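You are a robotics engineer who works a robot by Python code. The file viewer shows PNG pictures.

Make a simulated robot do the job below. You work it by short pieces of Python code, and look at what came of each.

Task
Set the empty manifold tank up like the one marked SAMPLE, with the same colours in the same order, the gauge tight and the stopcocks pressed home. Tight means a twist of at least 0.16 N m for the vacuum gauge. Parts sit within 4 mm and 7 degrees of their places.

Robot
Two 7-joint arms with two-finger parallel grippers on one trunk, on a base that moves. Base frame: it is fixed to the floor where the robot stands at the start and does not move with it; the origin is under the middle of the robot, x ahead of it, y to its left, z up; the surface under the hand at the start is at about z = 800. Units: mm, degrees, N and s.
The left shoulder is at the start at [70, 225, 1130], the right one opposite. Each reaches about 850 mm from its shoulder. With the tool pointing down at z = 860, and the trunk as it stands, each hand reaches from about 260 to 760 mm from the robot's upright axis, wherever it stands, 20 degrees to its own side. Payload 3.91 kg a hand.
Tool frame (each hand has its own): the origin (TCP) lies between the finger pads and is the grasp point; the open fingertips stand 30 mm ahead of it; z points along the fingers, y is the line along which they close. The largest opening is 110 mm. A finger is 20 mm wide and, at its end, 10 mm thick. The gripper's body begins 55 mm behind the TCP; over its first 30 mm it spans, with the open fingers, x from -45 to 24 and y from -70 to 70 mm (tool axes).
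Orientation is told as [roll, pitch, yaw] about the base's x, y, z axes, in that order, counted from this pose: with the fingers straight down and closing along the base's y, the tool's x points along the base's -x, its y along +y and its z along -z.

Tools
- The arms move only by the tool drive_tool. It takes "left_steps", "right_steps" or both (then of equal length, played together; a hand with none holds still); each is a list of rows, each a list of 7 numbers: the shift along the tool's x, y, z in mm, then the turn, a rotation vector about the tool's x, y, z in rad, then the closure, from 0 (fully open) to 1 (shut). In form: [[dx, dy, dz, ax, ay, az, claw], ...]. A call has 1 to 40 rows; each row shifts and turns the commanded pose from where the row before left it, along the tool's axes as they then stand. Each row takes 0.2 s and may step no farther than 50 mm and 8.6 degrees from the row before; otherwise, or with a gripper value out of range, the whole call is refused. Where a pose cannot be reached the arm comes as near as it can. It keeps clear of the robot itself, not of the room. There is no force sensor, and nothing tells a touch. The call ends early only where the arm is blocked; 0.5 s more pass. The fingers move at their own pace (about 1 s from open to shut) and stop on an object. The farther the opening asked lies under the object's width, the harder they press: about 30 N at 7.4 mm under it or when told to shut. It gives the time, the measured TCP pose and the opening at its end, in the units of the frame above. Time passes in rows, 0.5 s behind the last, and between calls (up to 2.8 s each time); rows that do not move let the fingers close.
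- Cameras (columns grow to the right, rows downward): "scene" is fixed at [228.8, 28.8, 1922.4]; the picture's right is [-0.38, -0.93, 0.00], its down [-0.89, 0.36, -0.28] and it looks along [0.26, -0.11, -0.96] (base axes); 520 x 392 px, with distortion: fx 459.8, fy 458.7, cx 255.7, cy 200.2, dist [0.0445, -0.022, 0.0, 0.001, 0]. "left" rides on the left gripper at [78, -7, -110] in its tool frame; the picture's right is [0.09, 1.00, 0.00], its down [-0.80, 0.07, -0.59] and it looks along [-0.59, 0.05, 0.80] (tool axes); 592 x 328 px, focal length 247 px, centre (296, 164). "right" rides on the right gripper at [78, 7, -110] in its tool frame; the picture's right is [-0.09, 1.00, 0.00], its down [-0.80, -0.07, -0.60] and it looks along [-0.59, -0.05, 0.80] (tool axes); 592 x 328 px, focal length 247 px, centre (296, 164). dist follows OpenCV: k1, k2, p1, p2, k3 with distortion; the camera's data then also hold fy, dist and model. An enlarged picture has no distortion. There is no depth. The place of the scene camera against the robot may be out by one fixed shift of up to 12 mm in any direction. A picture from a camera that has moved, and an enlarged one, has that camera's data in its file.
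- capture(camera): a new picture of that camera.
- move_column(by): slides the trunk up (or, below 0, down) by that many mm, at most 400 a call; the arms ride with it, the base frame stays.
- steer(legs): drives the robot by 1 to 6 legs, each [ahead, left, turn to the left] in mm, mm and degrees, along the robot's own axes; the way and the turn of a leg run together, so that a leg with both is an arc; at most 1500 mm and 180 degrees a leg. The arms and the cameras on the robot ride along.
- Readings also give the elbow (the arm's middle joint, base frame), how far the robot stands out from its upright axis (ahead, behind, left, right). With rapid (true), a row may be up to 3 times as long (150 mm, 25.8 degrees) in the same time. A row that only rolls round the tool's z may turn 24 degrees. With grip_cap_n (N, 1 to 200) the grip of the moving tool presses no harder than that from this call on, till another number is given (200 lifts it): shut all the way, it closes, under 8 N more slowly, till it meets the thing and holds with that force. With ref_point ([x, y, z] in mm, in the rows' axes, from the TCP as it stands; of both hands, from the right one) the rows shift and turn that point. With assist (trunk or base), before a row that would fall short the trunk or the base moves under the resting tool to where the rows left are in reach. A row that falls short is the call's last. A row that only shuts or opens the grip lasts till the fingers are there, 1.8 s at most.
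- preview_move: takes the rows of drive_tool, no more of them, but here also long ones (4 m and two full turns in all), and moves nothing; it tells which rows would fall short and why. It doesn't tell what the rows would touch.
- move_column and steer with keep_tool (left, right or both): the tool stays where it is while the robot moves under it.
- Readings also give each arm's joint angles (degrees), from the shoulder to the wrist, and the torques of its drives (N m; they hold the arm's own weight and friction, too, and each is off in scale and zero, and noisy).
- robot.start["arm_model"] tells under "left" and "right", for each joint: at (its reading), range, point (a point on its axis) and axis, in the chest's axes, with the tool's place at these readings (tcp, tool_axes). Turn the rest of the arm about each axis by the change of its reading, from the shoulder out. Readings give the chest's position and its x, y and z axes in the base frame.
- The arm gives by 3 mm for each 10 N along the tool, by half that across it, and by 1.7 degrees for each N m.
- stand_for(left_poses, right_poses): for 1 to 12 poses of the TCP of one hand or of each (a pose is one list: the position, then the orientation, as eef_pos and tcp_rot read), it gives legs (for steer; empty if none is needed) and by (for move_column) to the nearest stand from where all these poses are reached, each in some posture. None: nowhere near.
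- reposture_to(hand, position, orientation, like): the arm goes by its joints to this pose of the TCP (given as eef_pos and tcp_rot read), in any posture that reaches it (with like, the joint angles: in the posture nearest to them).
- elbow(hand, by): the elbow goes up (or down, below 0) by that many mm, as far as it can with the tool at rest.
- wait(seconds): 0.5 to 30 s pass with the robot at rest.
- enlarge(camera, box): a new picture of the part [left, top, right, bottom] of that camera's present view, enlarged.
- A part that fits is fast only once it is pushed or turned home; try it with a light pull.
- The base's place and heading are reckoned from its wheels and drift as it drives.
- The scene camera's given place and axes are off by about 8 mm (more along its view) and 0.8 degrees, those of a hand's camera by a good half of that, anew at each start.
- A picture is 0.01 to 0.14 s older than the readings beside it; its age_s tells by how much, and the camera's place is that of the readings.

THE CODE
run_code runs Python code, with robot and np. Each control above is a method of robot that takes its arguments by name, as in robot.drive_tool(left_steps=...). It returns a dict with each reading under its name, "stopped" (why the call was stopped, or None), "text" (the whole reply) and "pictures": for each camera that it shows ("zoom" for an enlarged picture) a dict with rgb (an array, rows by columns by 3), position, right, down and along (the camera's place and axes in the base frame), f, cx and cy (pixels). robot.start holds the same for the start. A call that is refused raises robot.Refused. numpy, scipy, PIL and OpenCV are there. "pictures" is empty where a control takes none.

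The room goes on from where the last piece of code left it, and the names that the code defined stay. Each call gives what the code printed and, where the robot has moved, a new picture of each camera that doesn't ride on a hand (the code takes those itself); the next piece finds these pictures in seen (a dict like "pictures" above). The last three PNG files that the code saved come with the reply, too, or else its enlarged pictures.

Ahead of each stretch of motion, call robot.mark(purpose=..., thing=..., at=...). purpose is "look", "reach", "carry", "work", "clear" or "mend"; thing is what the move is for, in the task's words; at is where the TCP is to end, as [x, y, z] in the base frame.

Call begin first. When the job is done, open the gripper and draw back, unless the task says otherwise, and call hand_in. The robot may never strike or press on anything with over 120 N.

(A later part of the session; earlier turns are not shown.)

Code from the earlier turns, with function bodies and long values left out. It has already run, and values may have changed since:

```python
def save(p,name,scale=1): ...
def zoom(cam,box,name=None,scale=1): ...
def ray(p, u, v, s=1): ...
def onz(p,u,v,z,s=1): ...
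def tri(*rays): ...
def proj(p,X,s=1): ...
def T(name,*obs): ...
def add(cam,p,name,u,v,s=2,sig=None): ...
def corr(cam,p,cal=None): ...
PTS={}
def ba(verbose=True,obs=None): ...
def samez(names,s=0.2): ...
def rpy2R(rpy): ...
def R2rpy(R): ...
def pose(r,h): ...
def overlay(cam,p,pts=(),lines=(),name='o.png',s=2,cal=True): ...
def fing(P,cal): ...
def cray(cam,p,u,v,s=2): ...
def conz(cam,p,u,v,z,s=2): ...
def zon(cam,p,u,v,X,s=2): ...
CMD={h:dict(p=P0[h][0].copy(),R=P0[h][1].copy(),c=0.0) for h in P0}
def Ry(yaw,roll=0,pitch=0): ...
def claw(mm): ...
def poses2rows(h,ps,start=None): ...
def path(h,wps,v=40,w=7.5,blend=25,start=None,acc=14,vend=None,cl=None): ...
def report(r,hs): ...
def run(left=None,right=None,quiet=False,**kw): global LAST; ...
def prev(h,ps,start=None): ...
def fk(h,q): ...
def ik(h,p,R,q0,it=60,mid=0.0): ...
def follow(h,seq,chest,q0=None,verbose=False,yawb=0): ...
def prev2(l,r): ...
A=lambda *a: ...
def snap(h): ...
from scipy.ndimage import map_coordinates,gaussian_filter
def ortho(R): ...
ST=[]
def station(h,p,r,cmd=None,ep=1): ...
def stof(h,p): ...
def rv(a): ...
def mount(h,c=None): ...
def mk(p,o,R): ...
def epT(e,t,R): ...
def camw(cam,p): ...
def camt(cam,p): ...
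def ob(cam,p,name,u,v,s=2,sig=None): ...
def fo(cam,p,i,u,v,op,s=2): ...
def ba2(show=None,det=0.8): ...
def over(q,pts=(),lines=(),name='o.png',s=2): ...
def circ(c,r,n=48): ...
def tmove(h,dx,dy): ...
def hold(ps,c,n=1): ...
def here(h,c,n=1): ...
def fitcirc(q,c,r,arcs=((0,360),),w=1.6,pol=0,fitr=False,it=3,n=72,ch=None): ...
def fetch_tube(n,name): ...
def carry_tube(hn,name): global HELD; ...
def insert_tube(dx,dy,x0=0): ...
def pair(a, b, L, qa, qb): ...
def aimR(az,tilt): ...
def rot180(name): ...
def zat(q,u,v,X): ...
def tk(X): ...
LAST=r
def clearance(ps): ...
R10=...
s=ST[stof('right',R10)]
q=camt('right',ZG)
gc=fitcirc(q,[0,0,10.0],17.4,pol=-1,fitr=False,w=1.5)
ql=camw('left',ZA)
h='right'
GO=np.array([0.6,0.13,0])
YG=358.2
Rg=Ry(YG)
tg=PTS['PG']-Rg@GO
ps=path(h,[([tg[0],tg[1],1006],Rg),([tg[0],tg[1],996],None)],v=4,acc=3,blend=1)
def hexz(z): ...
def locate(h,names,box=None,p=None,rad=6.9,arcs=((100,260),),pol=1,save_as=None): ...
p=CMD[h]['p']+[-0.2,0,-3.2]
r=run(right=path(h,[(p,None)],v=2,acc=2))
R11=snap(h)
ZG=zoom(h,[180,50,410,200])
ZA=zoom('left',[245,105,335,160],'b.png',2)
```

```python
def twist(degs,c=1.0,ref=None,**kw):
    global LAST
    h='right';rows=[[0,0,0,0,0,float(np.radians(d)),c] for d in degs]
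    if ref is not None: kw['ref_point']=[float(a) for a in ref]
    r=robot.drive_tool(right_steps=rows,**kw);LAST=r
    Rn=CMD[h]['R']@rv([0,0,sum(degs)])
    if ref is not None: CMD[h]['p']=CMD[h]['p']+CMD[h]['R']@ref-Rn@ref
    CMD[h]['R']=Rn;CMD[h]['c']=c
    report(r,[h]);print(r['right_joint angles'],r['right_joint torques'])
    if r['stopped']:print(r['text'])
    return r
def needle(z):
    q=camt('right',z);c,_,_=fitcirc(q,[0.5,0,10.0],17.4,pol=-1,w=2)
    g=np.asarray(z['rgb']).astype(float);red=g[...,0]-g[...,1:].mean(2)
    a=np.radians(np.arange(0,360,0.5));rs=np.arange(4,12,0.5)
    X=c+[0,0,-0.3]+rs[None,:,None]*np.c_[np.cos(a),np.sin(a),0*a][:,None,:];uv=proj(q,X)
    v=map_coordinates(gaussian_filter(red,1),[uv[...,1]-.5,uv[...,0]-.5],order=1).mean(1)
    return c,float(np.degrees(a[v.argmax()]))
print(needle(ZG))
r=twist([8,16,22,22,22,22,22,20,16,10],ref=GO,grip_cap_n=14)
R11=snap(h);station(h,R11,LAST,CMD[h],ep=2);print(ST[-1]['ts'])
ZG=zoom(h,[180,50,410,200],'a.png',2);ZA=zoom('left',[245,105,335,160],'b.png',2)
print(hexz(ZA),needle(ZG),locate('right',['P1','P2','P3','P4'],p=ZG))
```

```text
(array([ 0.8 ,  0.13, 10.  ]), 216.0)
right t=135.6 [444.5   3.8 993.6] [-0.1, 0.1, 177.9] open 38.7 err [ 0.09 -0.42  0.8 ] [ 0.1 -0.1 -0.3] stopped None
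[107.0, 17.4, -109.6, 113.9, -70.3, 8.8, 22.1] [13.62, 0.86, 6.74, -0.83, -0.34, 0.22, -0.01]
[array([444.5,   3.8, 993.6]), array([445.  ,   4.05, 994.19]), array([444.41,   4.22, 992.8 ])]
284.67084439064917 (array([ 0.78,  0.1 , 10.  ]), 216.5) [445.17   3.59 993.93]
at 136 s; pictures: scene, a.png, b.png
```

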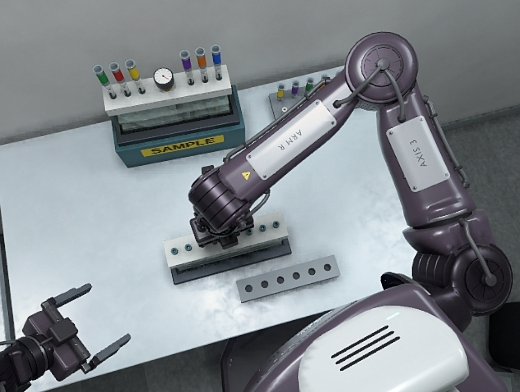

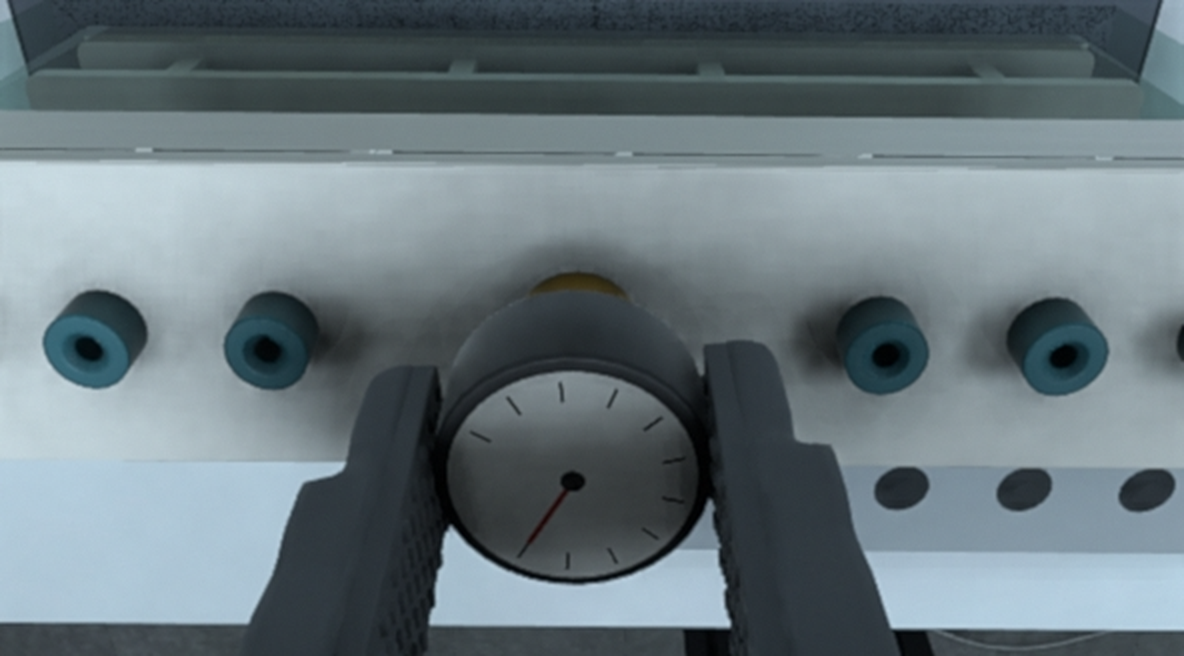

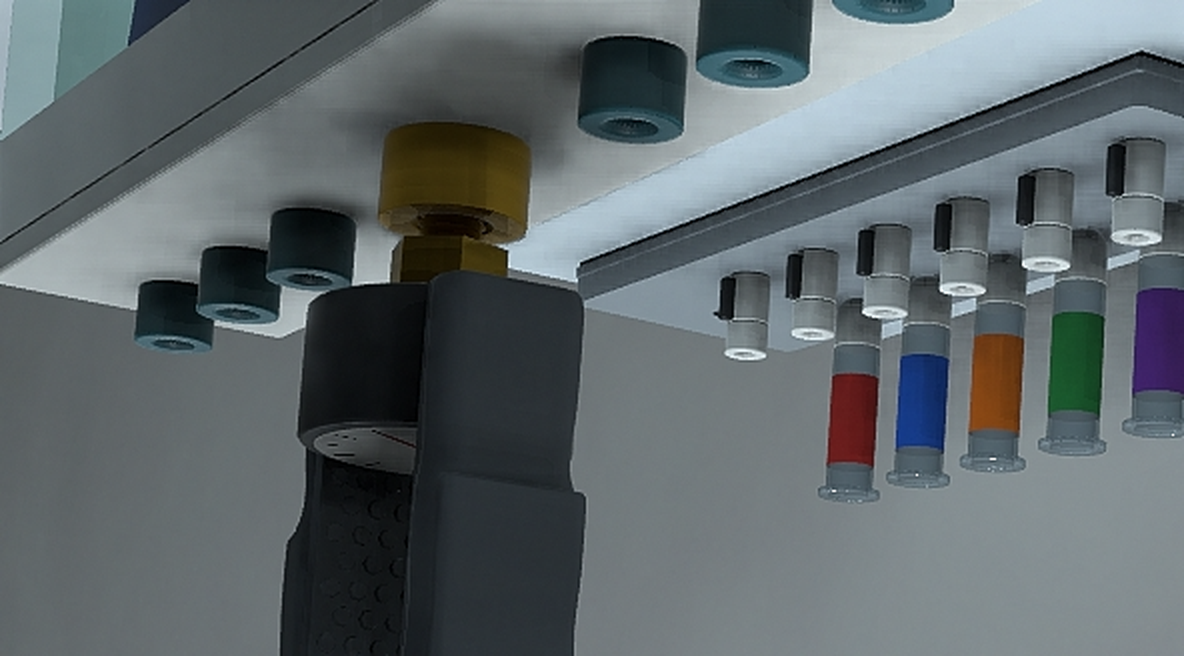

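```python
r=twist([10,20,22,22,22,22,16,9],ref=np.array([0.4,0.1,0]))
R11=snap(h);station(h,R11,LAST,CMD[h],ep=2);print(ST[-1]['ts'])
ZG=zoom(h,[180,50,410,200],'a.png',2);ZA=zoom('left',[245,105,335,160],'b.png',2)
print(hexz(ZA),needle(ZG),locate('right',['P2','P3'],p=ZG))
```

```text
right t=137.5 [444.8   4.2 992.7] [0.1, -0.2, 34.9] open 38.7 err [-0.39 -0.06 -0.1 ] [ 0.2  -0.11 -0.3 ] stopped None
[105.4, 17.9, -108.0, 113.6, -72.1, 8.0, 164.4] [13.43, 1.08, 7.16, -0.55, -0.04, 0.58, 0.0]
[array([444.8,   4.2, 992.7]), array([445.17,   3.64, 994.74]), array([445.19,   4.26, 992.8 ])]
262.722123668574 (array([ 0.79,  0.1 , 10.  ]), 216.5) [444.75   3.72 995.01]
at 138 s; pictures: scene, a.png, b.png
```

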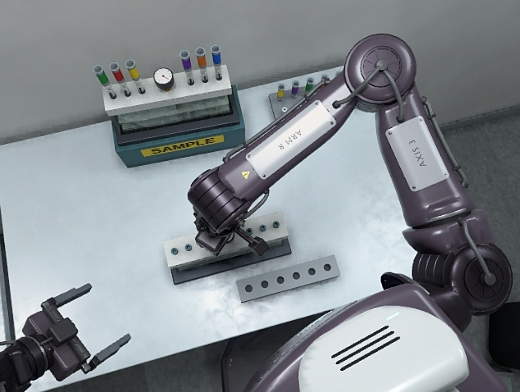

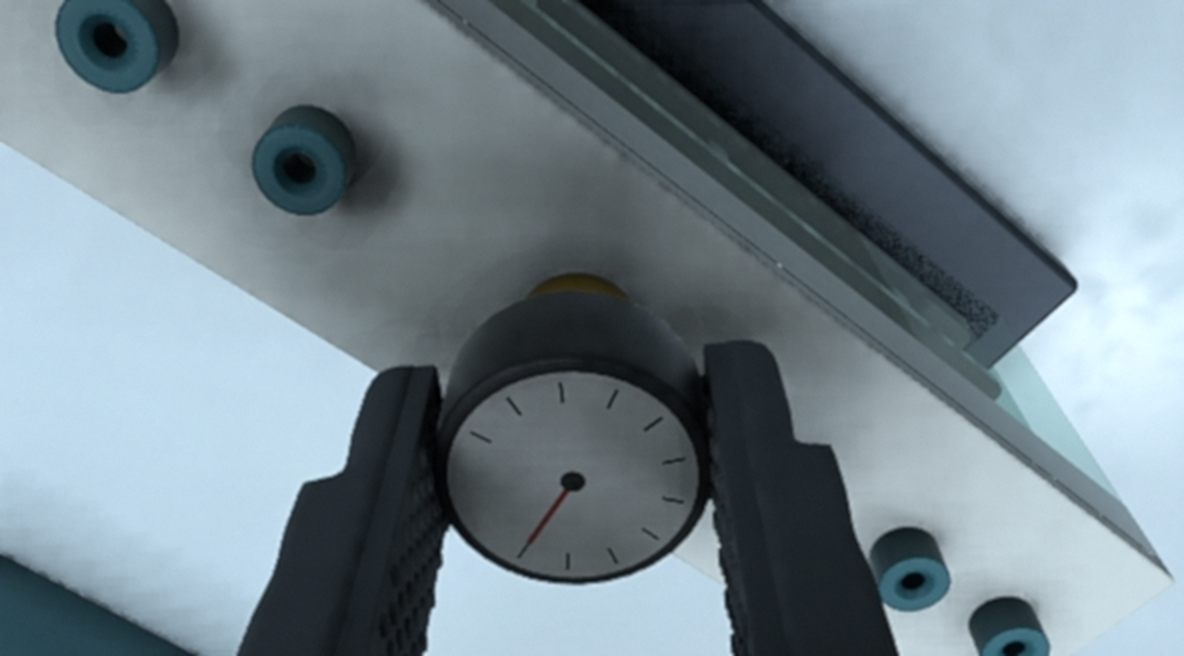

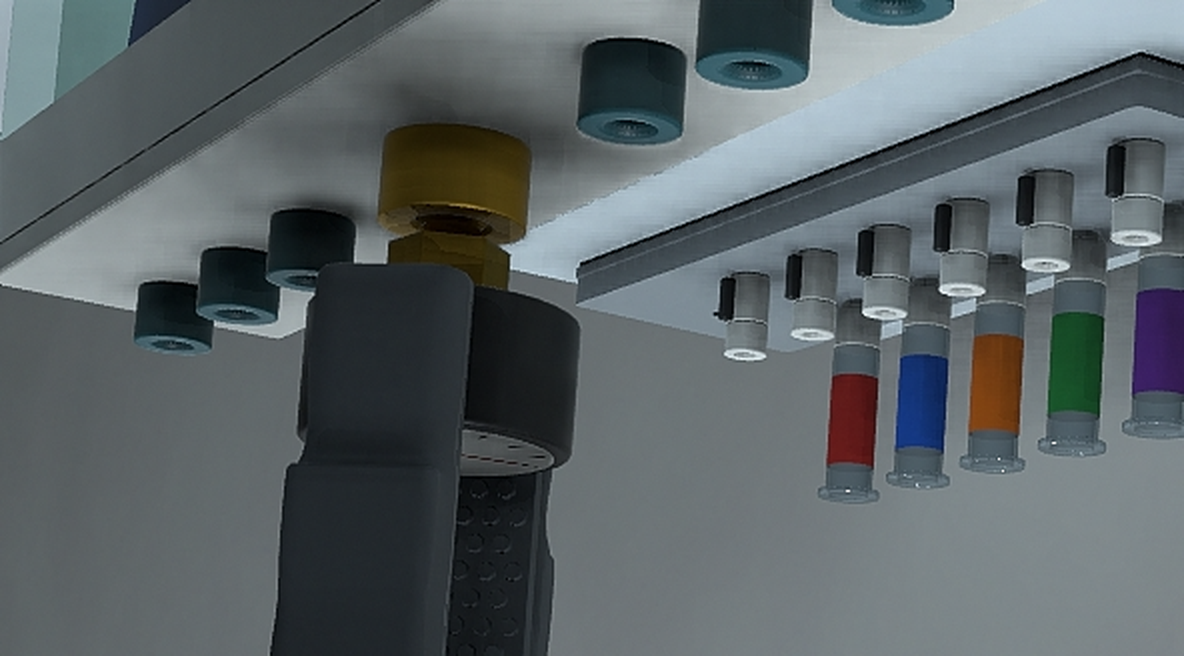

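```python
def rows_raw(rows,**kw):
    global LAST
    h='right';r=robot.drive_tool(right_steps=[[float(a) for a in x] for x in rows],**kw);LAST=r
    for x in rows:
        CMD[h]['p']=CMD[h]['p']+CMD[h]['R']@np.array(x[:3]);CMD[h]['R']=CMD[h]['R']@rv(np.degrees(x[3:6]));CMD[h]['c']=x[6]
    report(r,[h]);print(r['right_joint angles'],r['right_joint torques'])
    if r['stopped']:print(r['text'])
    return r
roll=lambda d,c:[0,0,0,0,0,np.radians(d),c]
co=claw(54)
back=[10,20]+[23.5]*11+[20,11.5];print(sum(back))
rows=[[0,0,0,0,0,0,co]]+[roll(-d,co) for d in back]+[[0,0,0,0,0,0,1.0]]
r=rows_raw(rows,grip_cap_n=14)
R11=snap(h);station(h,R11,LAST,CMD[h],ep=2);print(ST[-1]['ts'])
ZG=zoom(h,[180,50,410,200],'a.png',2);ZA=zoom('left',[245,105,335,160],'b.png',2)
print(hexz(ZA),needle(ZG),locate('right',['P1','P2','P3','P4'],p=ZG))
```

```text
320.0
right t=142.7 [444.9   4.2 992.2] [0.2, 0.2, -4.8] open 38.7 err [-0.29 -0.06 -0.6 ] [ 0.22  0.18 -0.  ] stopped None
[131.6, 3.4, -134.2, 117.4, -36.8, 21.0, -143.2] [12.54, 3.06, 5.13, -3.69, 0.43, 0.17, -0.04]
[array([444.9,   4.2, 992.2]), array([444.95,   3.23, 994.39]), array([445.19,   4.26, 992.8 ])]
280.3078014756748 (array([ 0.42,  0.11, 10.  ]), 175.5) [445.17   3.61 992.97]
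at 143 s; pictures: scene, a.png, b.png
```

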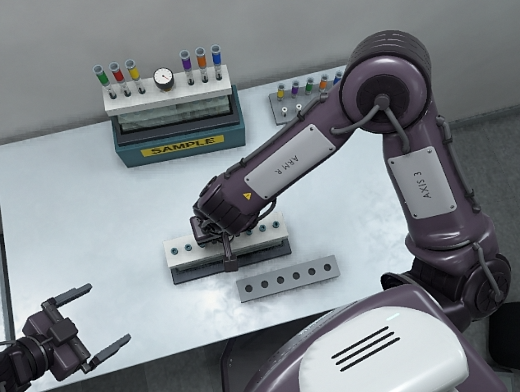

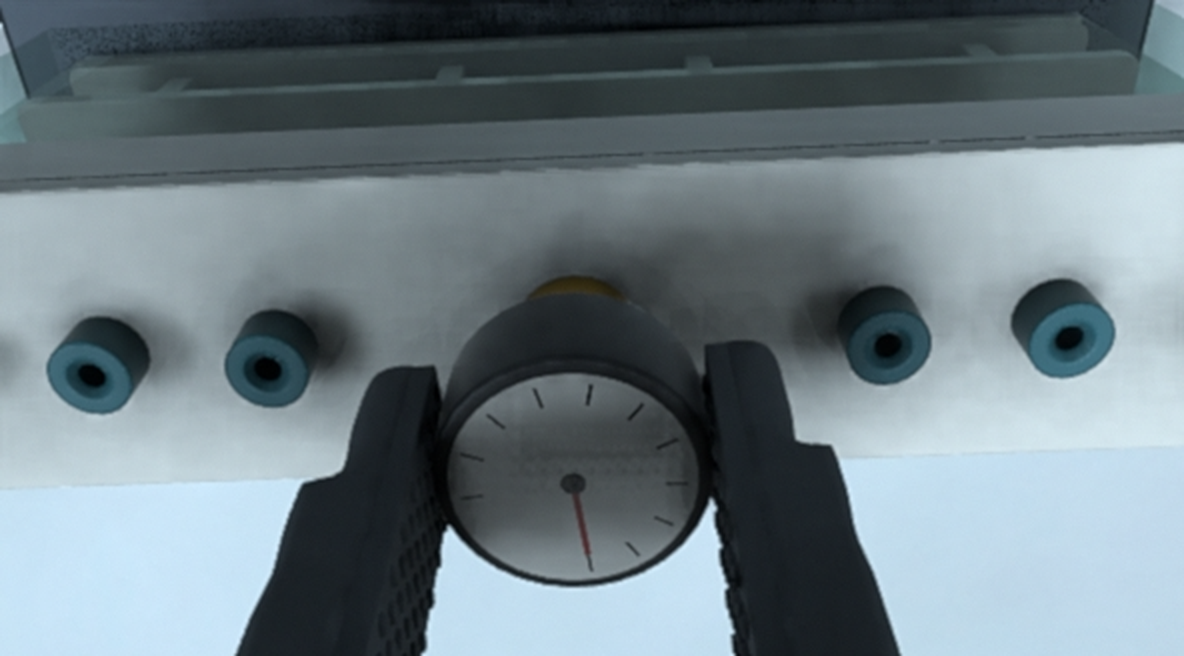

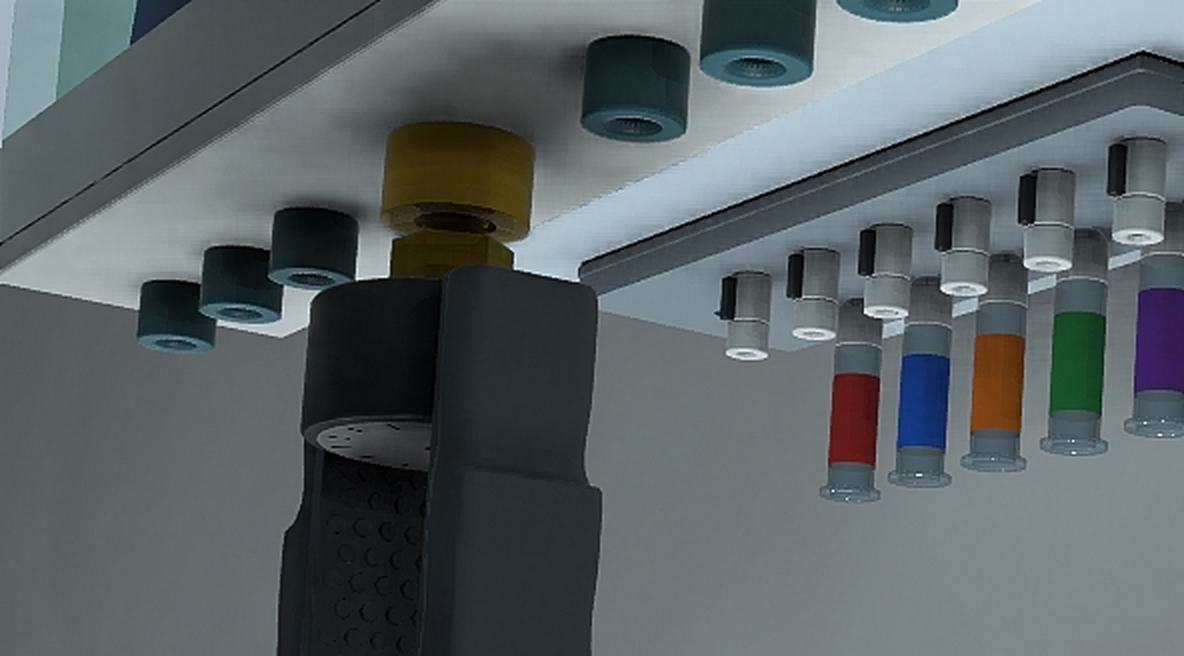

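```python
fw=[10,19]+[22]*11+[19,10];print(sum(fw))
r=rows_raw([[0,0,2.3,0,0,np.radians(3),1.0]]+[roll(d,1.0) for d in fw])
R11=snap(h);station(h,R11,LAST,CMD[h],ep=2);print(ST[-1]['ts'])
ZG=zoom(h,[180,50,410,200],'a.png',2);ZA=zoom('left',[245,105,335,160],'b.png',2)
print(hexz(ZA),needle(ZG))
```

```text
300
right t=146.5 [444.6   3.8 991.2] [0.0, -0.2, 52.1] open 39.0 err [-0.59 -0.46  0.7 ] [ 0.16 -0.12 -0.1 ] stopped None
[104.8, 17.9, -107.7, 113.4, -72.3, 7.4, 147.2] [13.5, 0.97, 7.79, -0.91, 0.74, 0.36, -0.13]
[array([444.6,   3.8, 991.2]), array([444.64,   2.98, 992.47]), array([445.19,   4.26, 990.5 ])]
247.37498544801312 (array([ 0.17,  0.04, 10.  ]), 175.5)
at 146 s; pictures: scene, a.png, b.png
```

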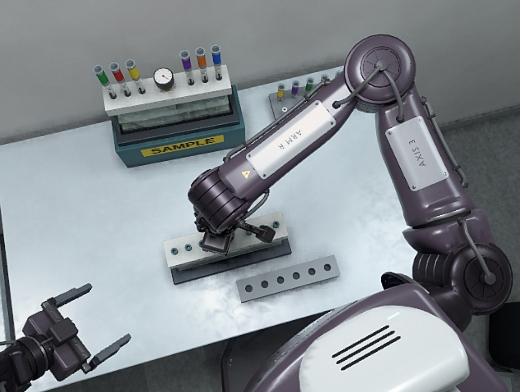

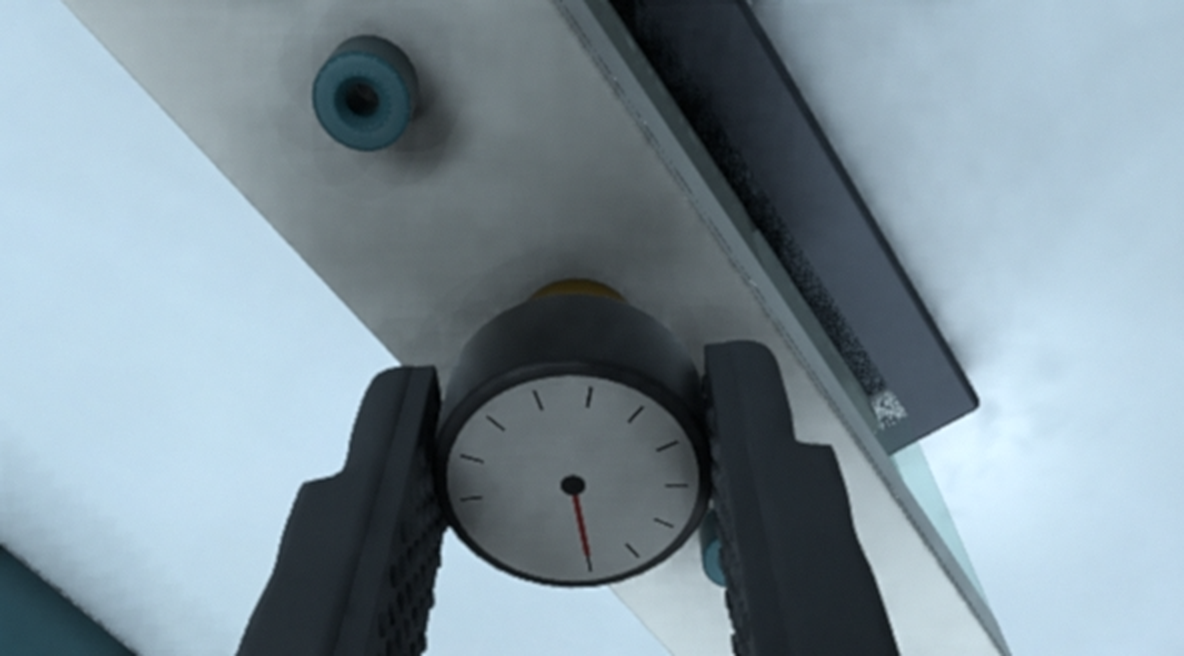

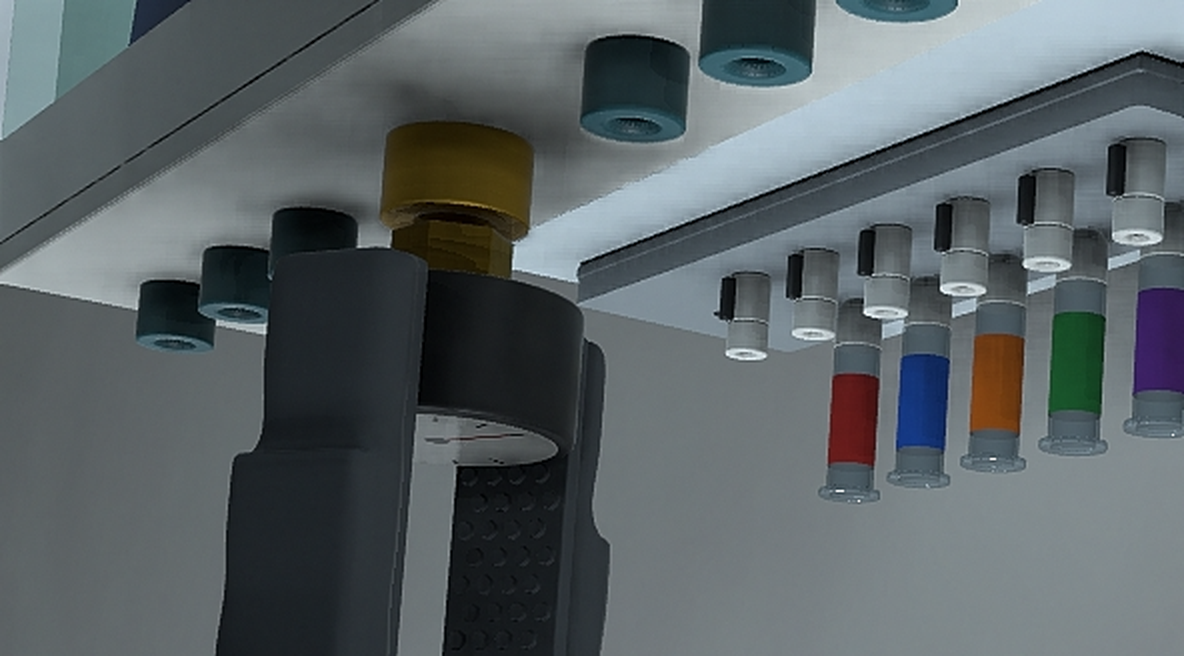

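```python
back=[10,20]+[23.5]*11+[20,11.5]
rows=[[0,0,0,0,0,0,co]]+[roll(-d,co) for d in back]+[[0,0,0,0,0,0,1.0]]
r=rows_raw(rows,grip_cap_n=11)
R11=snap(h);station(h,R11,LAST,CMD[h],ep=2)
ZG=zoom(h,[180,50,410,200]);ZA=zoom('left',[265,112,295,135],'c.png',2);print(needle(ZG),locate('right',['P1','P2','P3','P4'],p=ZG))
fw=[10,19]+[22]*7+[19,10];print(sum(fw))
r=rows_raw([[0,0,2.0,0,0,np.radians(3),1.0]]+[roll(d,1.0) for d in fw])
R11=snap(h);station(h,R11,LAST,CMD[h],ep=2);print(ST[-1]['ts'])
ZG=zoom(h,[180,50,410,200],'a.png',2);ZA=zoom('left',[265,112,295,135],'b.png',2)
print(needle(ZG))
```

```text
right t=152.4 [445.6   3.3 991.7] [0.2, 0.0, 12.1] open 39.3 err [ 0.41 -0.96  1.2 ] [ 0.2   0.04 -0.1 ] stopped None
[132.5, 1.9, -135.8, 117.5, -34.3, 21.0, -159.0] [12.49, 3.23, 5.22, -4.06, 0.4, 0.01, 0.03]
(array([-0.37,  0.11, 10.  ]), 135.0) [444.9    3.46 990.93]
212
right t=155.2 [444.    3.2 989.5] [0.0, -0.3, 157.1] open 39.0 err [-1.19 -1.06  1.  ] [ 0.12  0.28 -0.1 ] stopped None
[108.6, 16.6, -111.9, 113.7, -67.7, 9.8, 43.3] [14.57, 0.51, 7.91, -1.83, 0.63, -0.02, 0.0]
[array([444. ,   3.2, 989.5]), array([445.58,   3.51, 990.06]), array([445.19,   4.26, 988.5 ])]
(array([-0.7 , -0.04, 10.  ]), 134.5)
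at 155 s; pictures: scene, c.png, a.png, b.png
```

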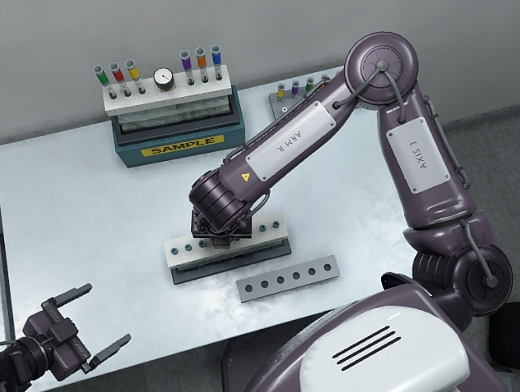

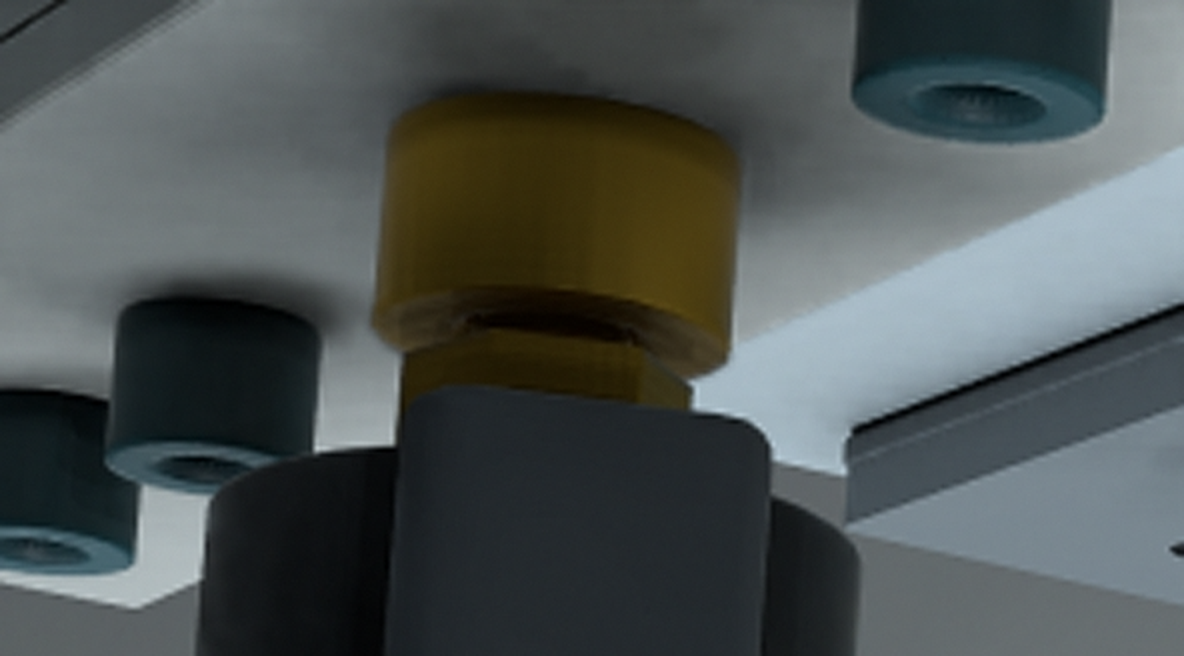

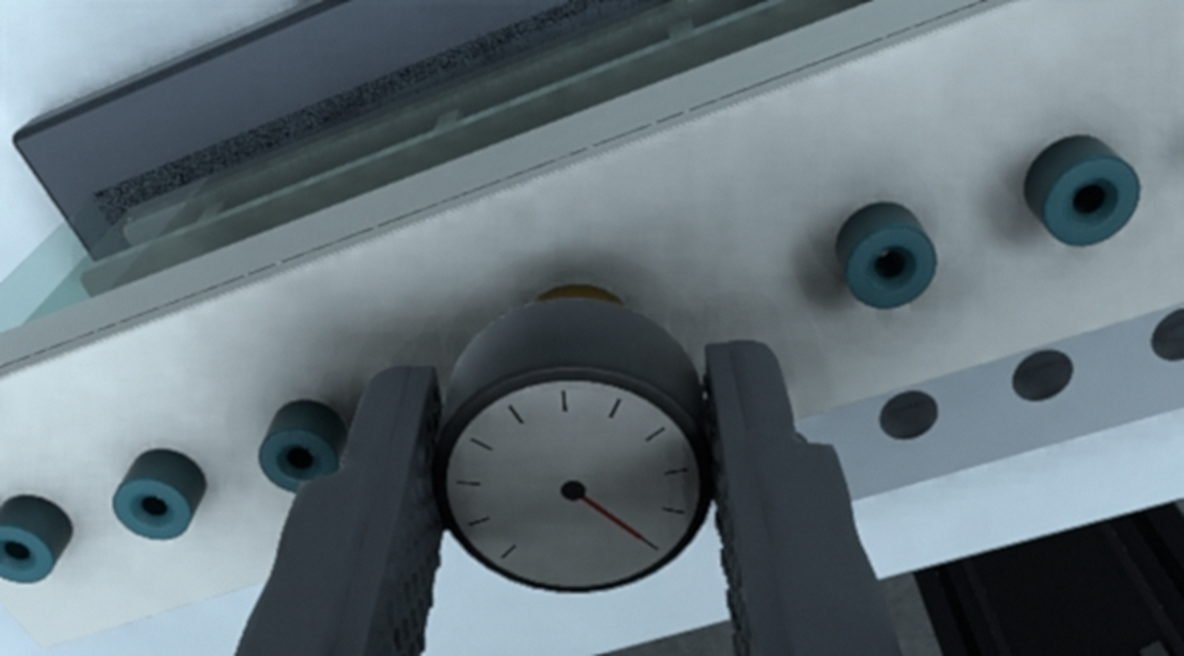

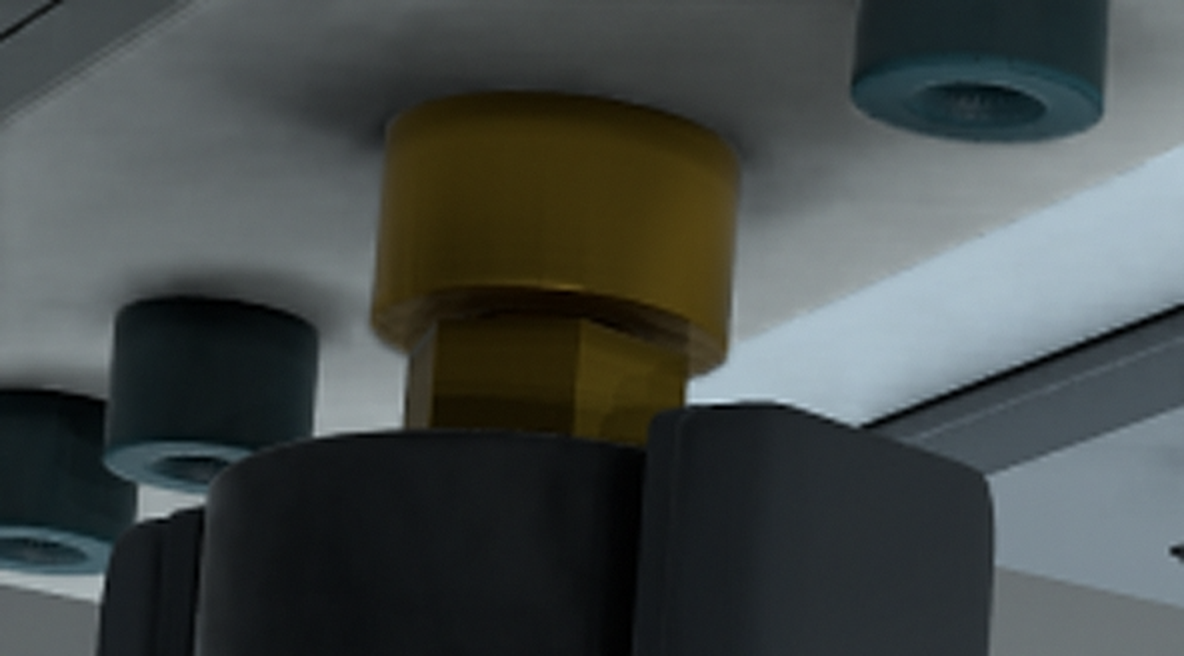

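```python
fw=[9,17,21,21,21,17,10,5];print(sum(fw))
r=rows_raw([[0,0,0.3,0,0,np.radians(2),1.0]]+[roll(d,1.0) for d in fw])
R11=snap(h);station(h,R11,LAST,CMD[h],ep=2);print(ST[-1]['ts'])
ZG=zoom(h,[180,50,410,200],'a.png',2);ZA=zoom('left',[265,112,295,135],'b.png',2)
print(needle(ZG))
```

```text
121
right t=157.3 [446.1   4.6 988.5] [0.0, -0.2, 34.3] open 39.0 err [0.91 0.34 0.3 ] [ 0.11 -0.17  0.1 ] stopped None
[105.2, 17.5, -108.7, 113.3, -71.4, 7.5, 165.1] [13.97, 0.33, 7.94, -1.6, 0.48, 0.06, 0.02]
[array([446.1,   4.6, 988.5]), array([445.45,   3.55, 989.53]), array([445.19,   4.26, 988.2 ])]
(array([-0.75, -0.09, 10.  ]), 135.0)
at 157 s; pictures: scene, a.png, b.png
```

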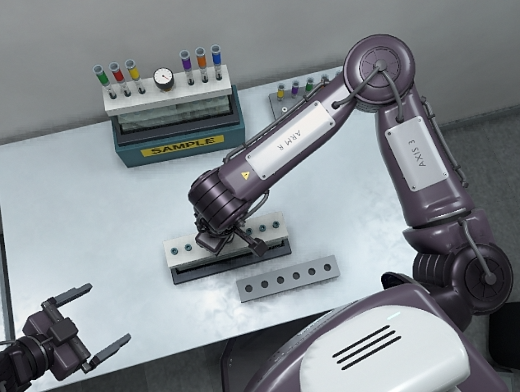

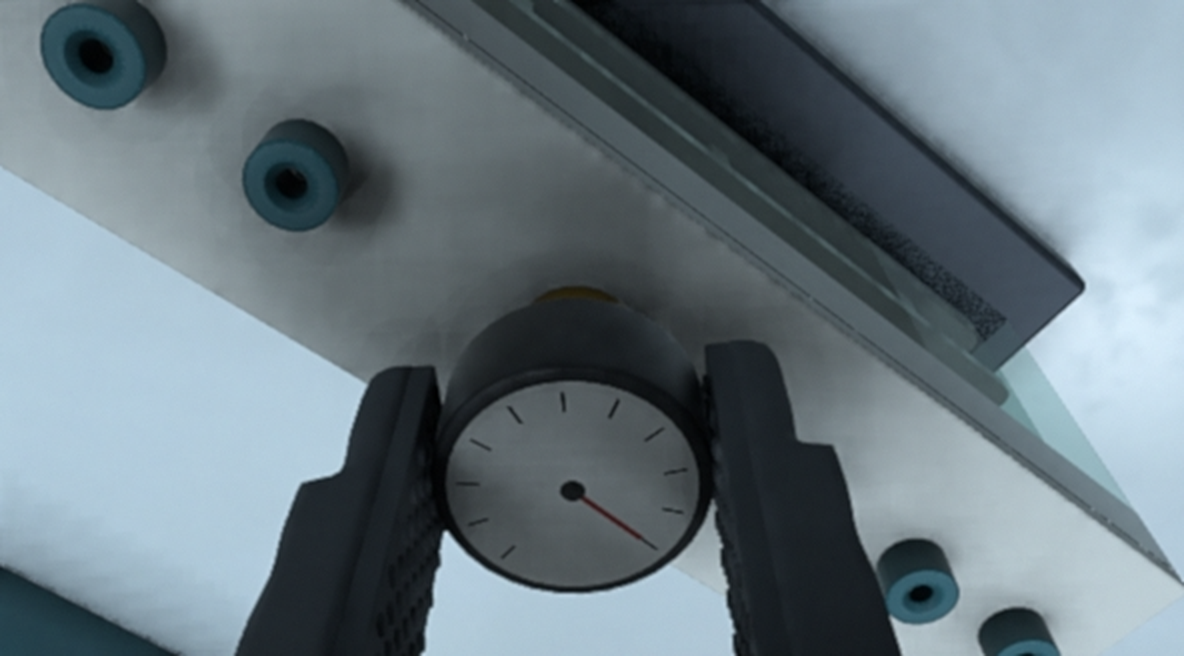

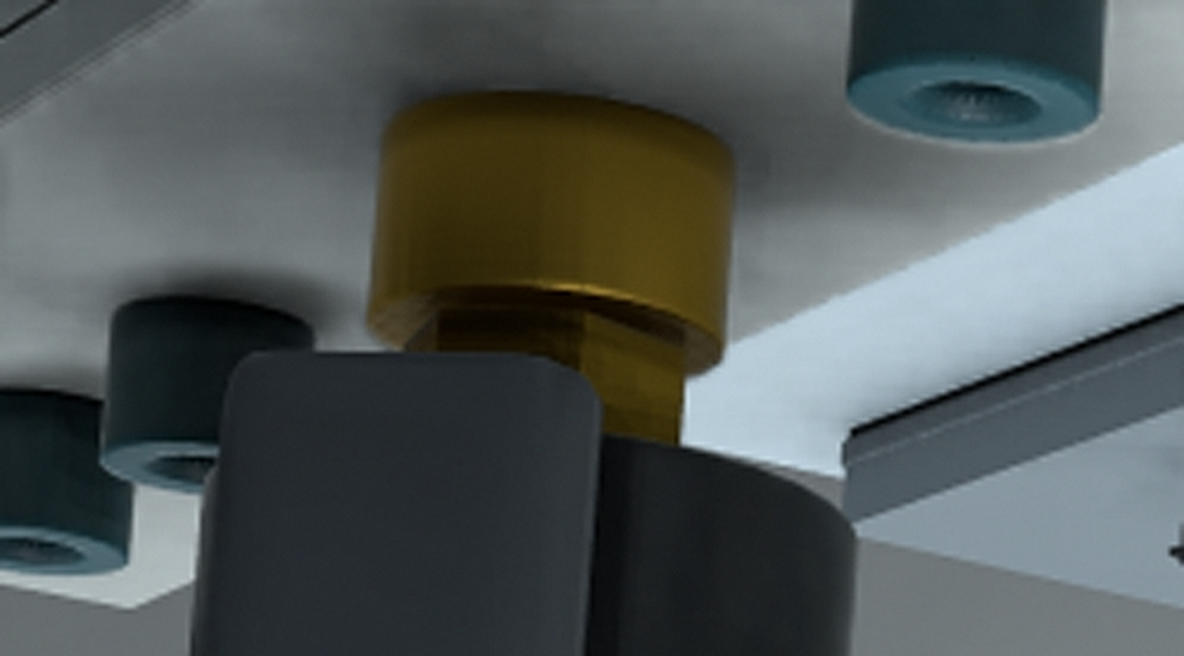

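```python
back=[10,20]+[23.5]*9+[19,9.5];print(sum(back))
rows=[[0,0,0,0,0,0,co]]+[roll(-d,co) for d in back]+[[0,0,0,0,0,0,1.0]]
r=rows_raw(rows,grip_cap_n=11)
R11=snap(h);station(h,R11,LAST,CMD[h],ep=2)
ZG=zoom(h,[180,50,410,200]);print(needle(ZG))
fw=[8,15,18,18,18,15,12,9,7,5];print(sum(fw))
r=rows_raw([[0,0,1.3,0,0,np.radians(2),1.0]]+[roll(d,1.0) for d in fw])
R11=snap(h);station(h,R11,LAST,CMD[h],ep=2);print(ST[-1]['ts'])
ZG=zoom(h,[180,50,410,200],'a.png',2);ZA=zoom('left',[265,112,295,135],'b.png',2)
print(needle(ZG))
```

```text
270.0
right t=163.3 [443.9   3.5 988.3] [0.0, 0.3, -55.7] open 39.3 err [-1.29 -0.76  0.1 ] [0.25 0.17 0.1 ] stopped None
[128.8, 4.7, -132.6, 116.8, -39.9, 19.5, -93.6] [14.23, 3.53, 6.01, -3.82, 0.49, -0.13, 0.01]
(array([-1.28, -0.06, 10.  ]), 46.0)
125
right t=165.9 [444.4   4.6 987.6] [-0.4, -0.1, 177.2] open 39.4 err [-0.79  0.34  0.7 ] [ 0.4   0.08 -0.  ] stopped None
[114.4, 14.2, -118.0, 114.9, -60.5, 12.5, 25.7] [15.61, 1.7, 7.79, -2.93, 0.2, 0.04, 0.04]
[array([444.4,   4.6, 987.6]), array([445.09,   5.05, 989.28]), array([445.19,   4.26, 986.9 ])]
(array([-0.57, -0.37, 10.  ]), 28.500000000000004)
at 166 s; pictures: scene, a.png, b.png
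```

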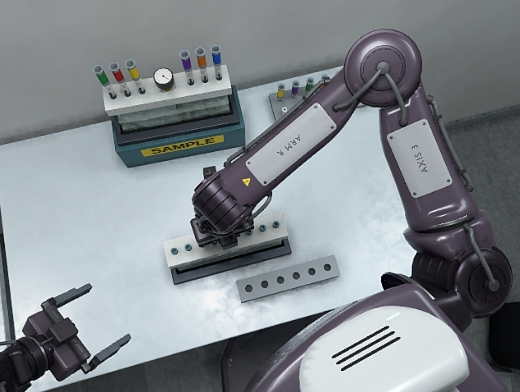

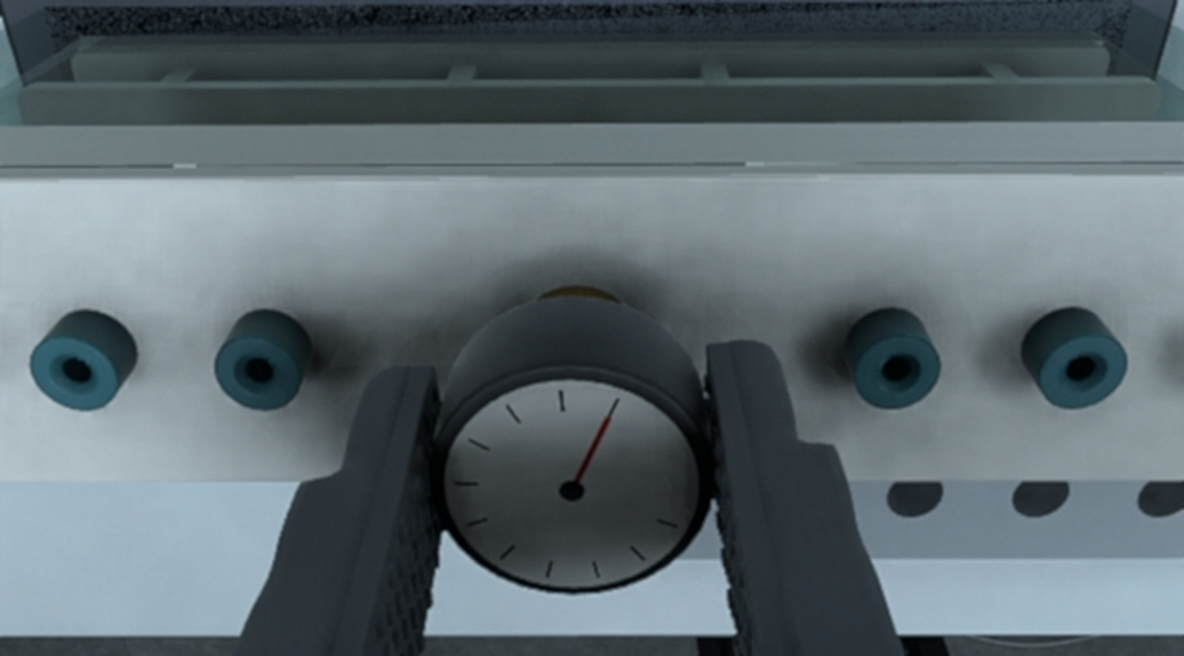

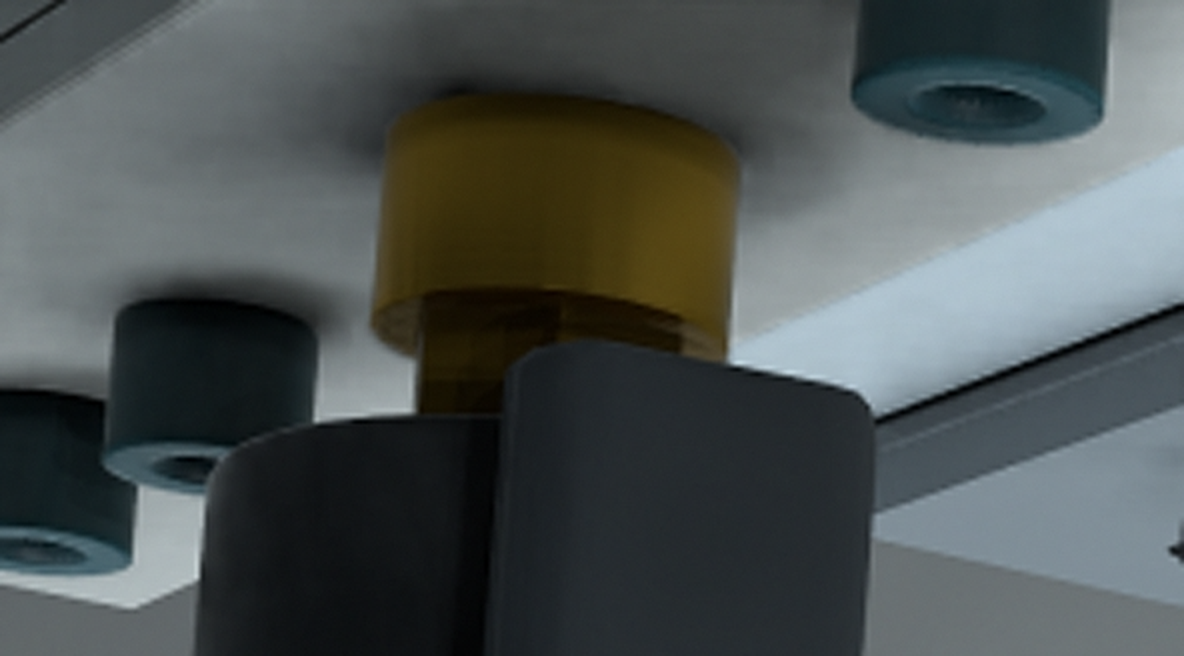

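```python
r=rows_raw([[0,0,0.6,0,0,0,1.0],[0,0,0,0,0,0,1.0],roll(1.5,1.0),roll(1.5,1.0),roll(1.5,1.0)],grip_cap_n=20)
R11=snap(h);station(h,R11,LAST,CMD[h],ep=2);print(ST[-1]['ts'])
ZG=zoom(h,[180,50,410,200],'a.png',2);ZA=zoom('left',[230,55,360,140],'b.png',2)
print(needle(ZG))
```

```text
right t=167.4 [444.5   4.7 987.5] [-0.2, -0.1, 173.0] open 38.7 err [-0.69  0.44  1.2 ] [0.21 0.07 0.3 ] stopped None
[113.8, 14.4, -117.5, 114.7, -61.2, 12.3, 29.6] [14.45, 1.7, 6.74, -3.38, 0.22, -0.23, 0.11]
[array([444.5,   4.7, 987.5]), array([445.2 ,   4.43, 988.13]), array([445.19,   4.26, 986.3 ])]
(array([-0.59, -0.34, 10.  ]), 28.500000000000004)
at 167 s; pictures: scene, a.png, b.png
```

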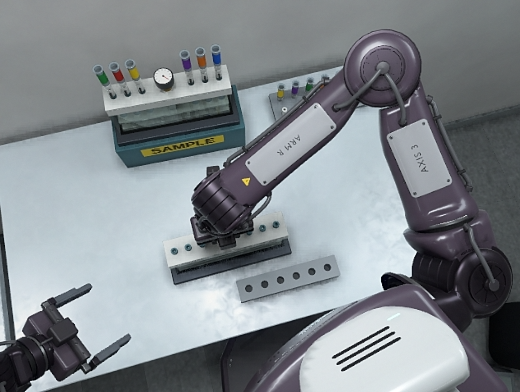

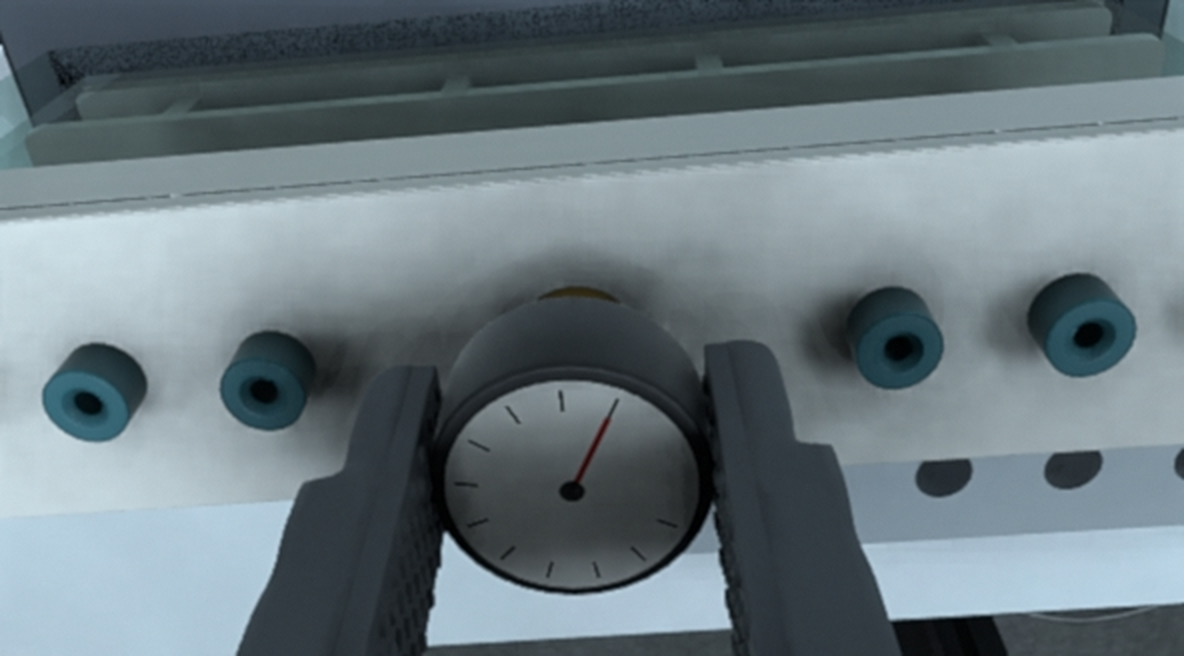

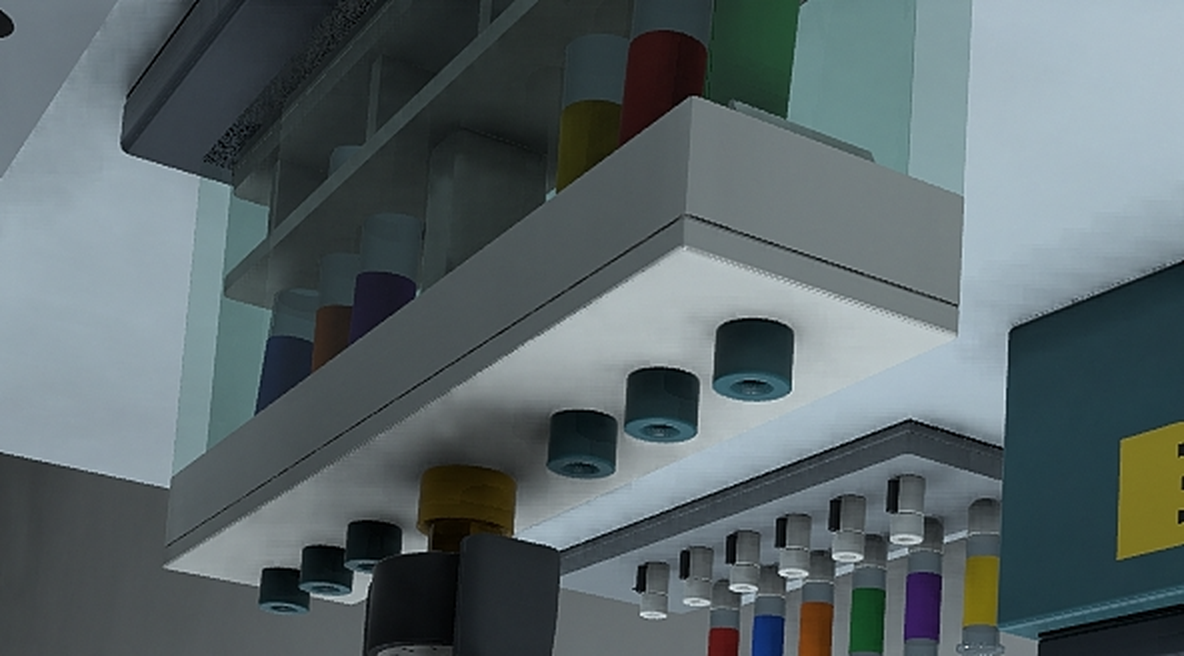

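```python
r=rows_raw([roll(1,1.0),roll(3,1.0),roll(3,1.0),roll(3,1.0),roll(2,1.0)],grip_cap_n=30)
R11=snap(h);station(h,R11,LAST,CMD[h],ep=2);print(ST[-1]['ts'])
ZG=zoom(h,[180,50,410,200],'a.png',2);ZA=zoom('left',[230,55,360,140],'b.png',2)
print(needle(ZG))
```

```text
right t=168.7 [444.7   4.7 987.2] [0.1, 0.0, 161.7] open 38.7 err [-0.49  0.44  0.9 ] [-0.09  0.03  1.  ] stopped None
[112.3, 14.7, -116.0, 114.3, -63.2, 11.4, 40.4] [13.91, 1.21, 7.85, -3.32, 0.88, -0.14, 0.5]
[array([444.7,   4.7, 987.2]), array([445.63,   3.7 , 987.8 ]), array([445.19,   4.26, 986.3 ])]
(array([-1.  , -0.44, 10.  ]), 21.0)
at 169 s; pictures: scene, a.png, b.png
```

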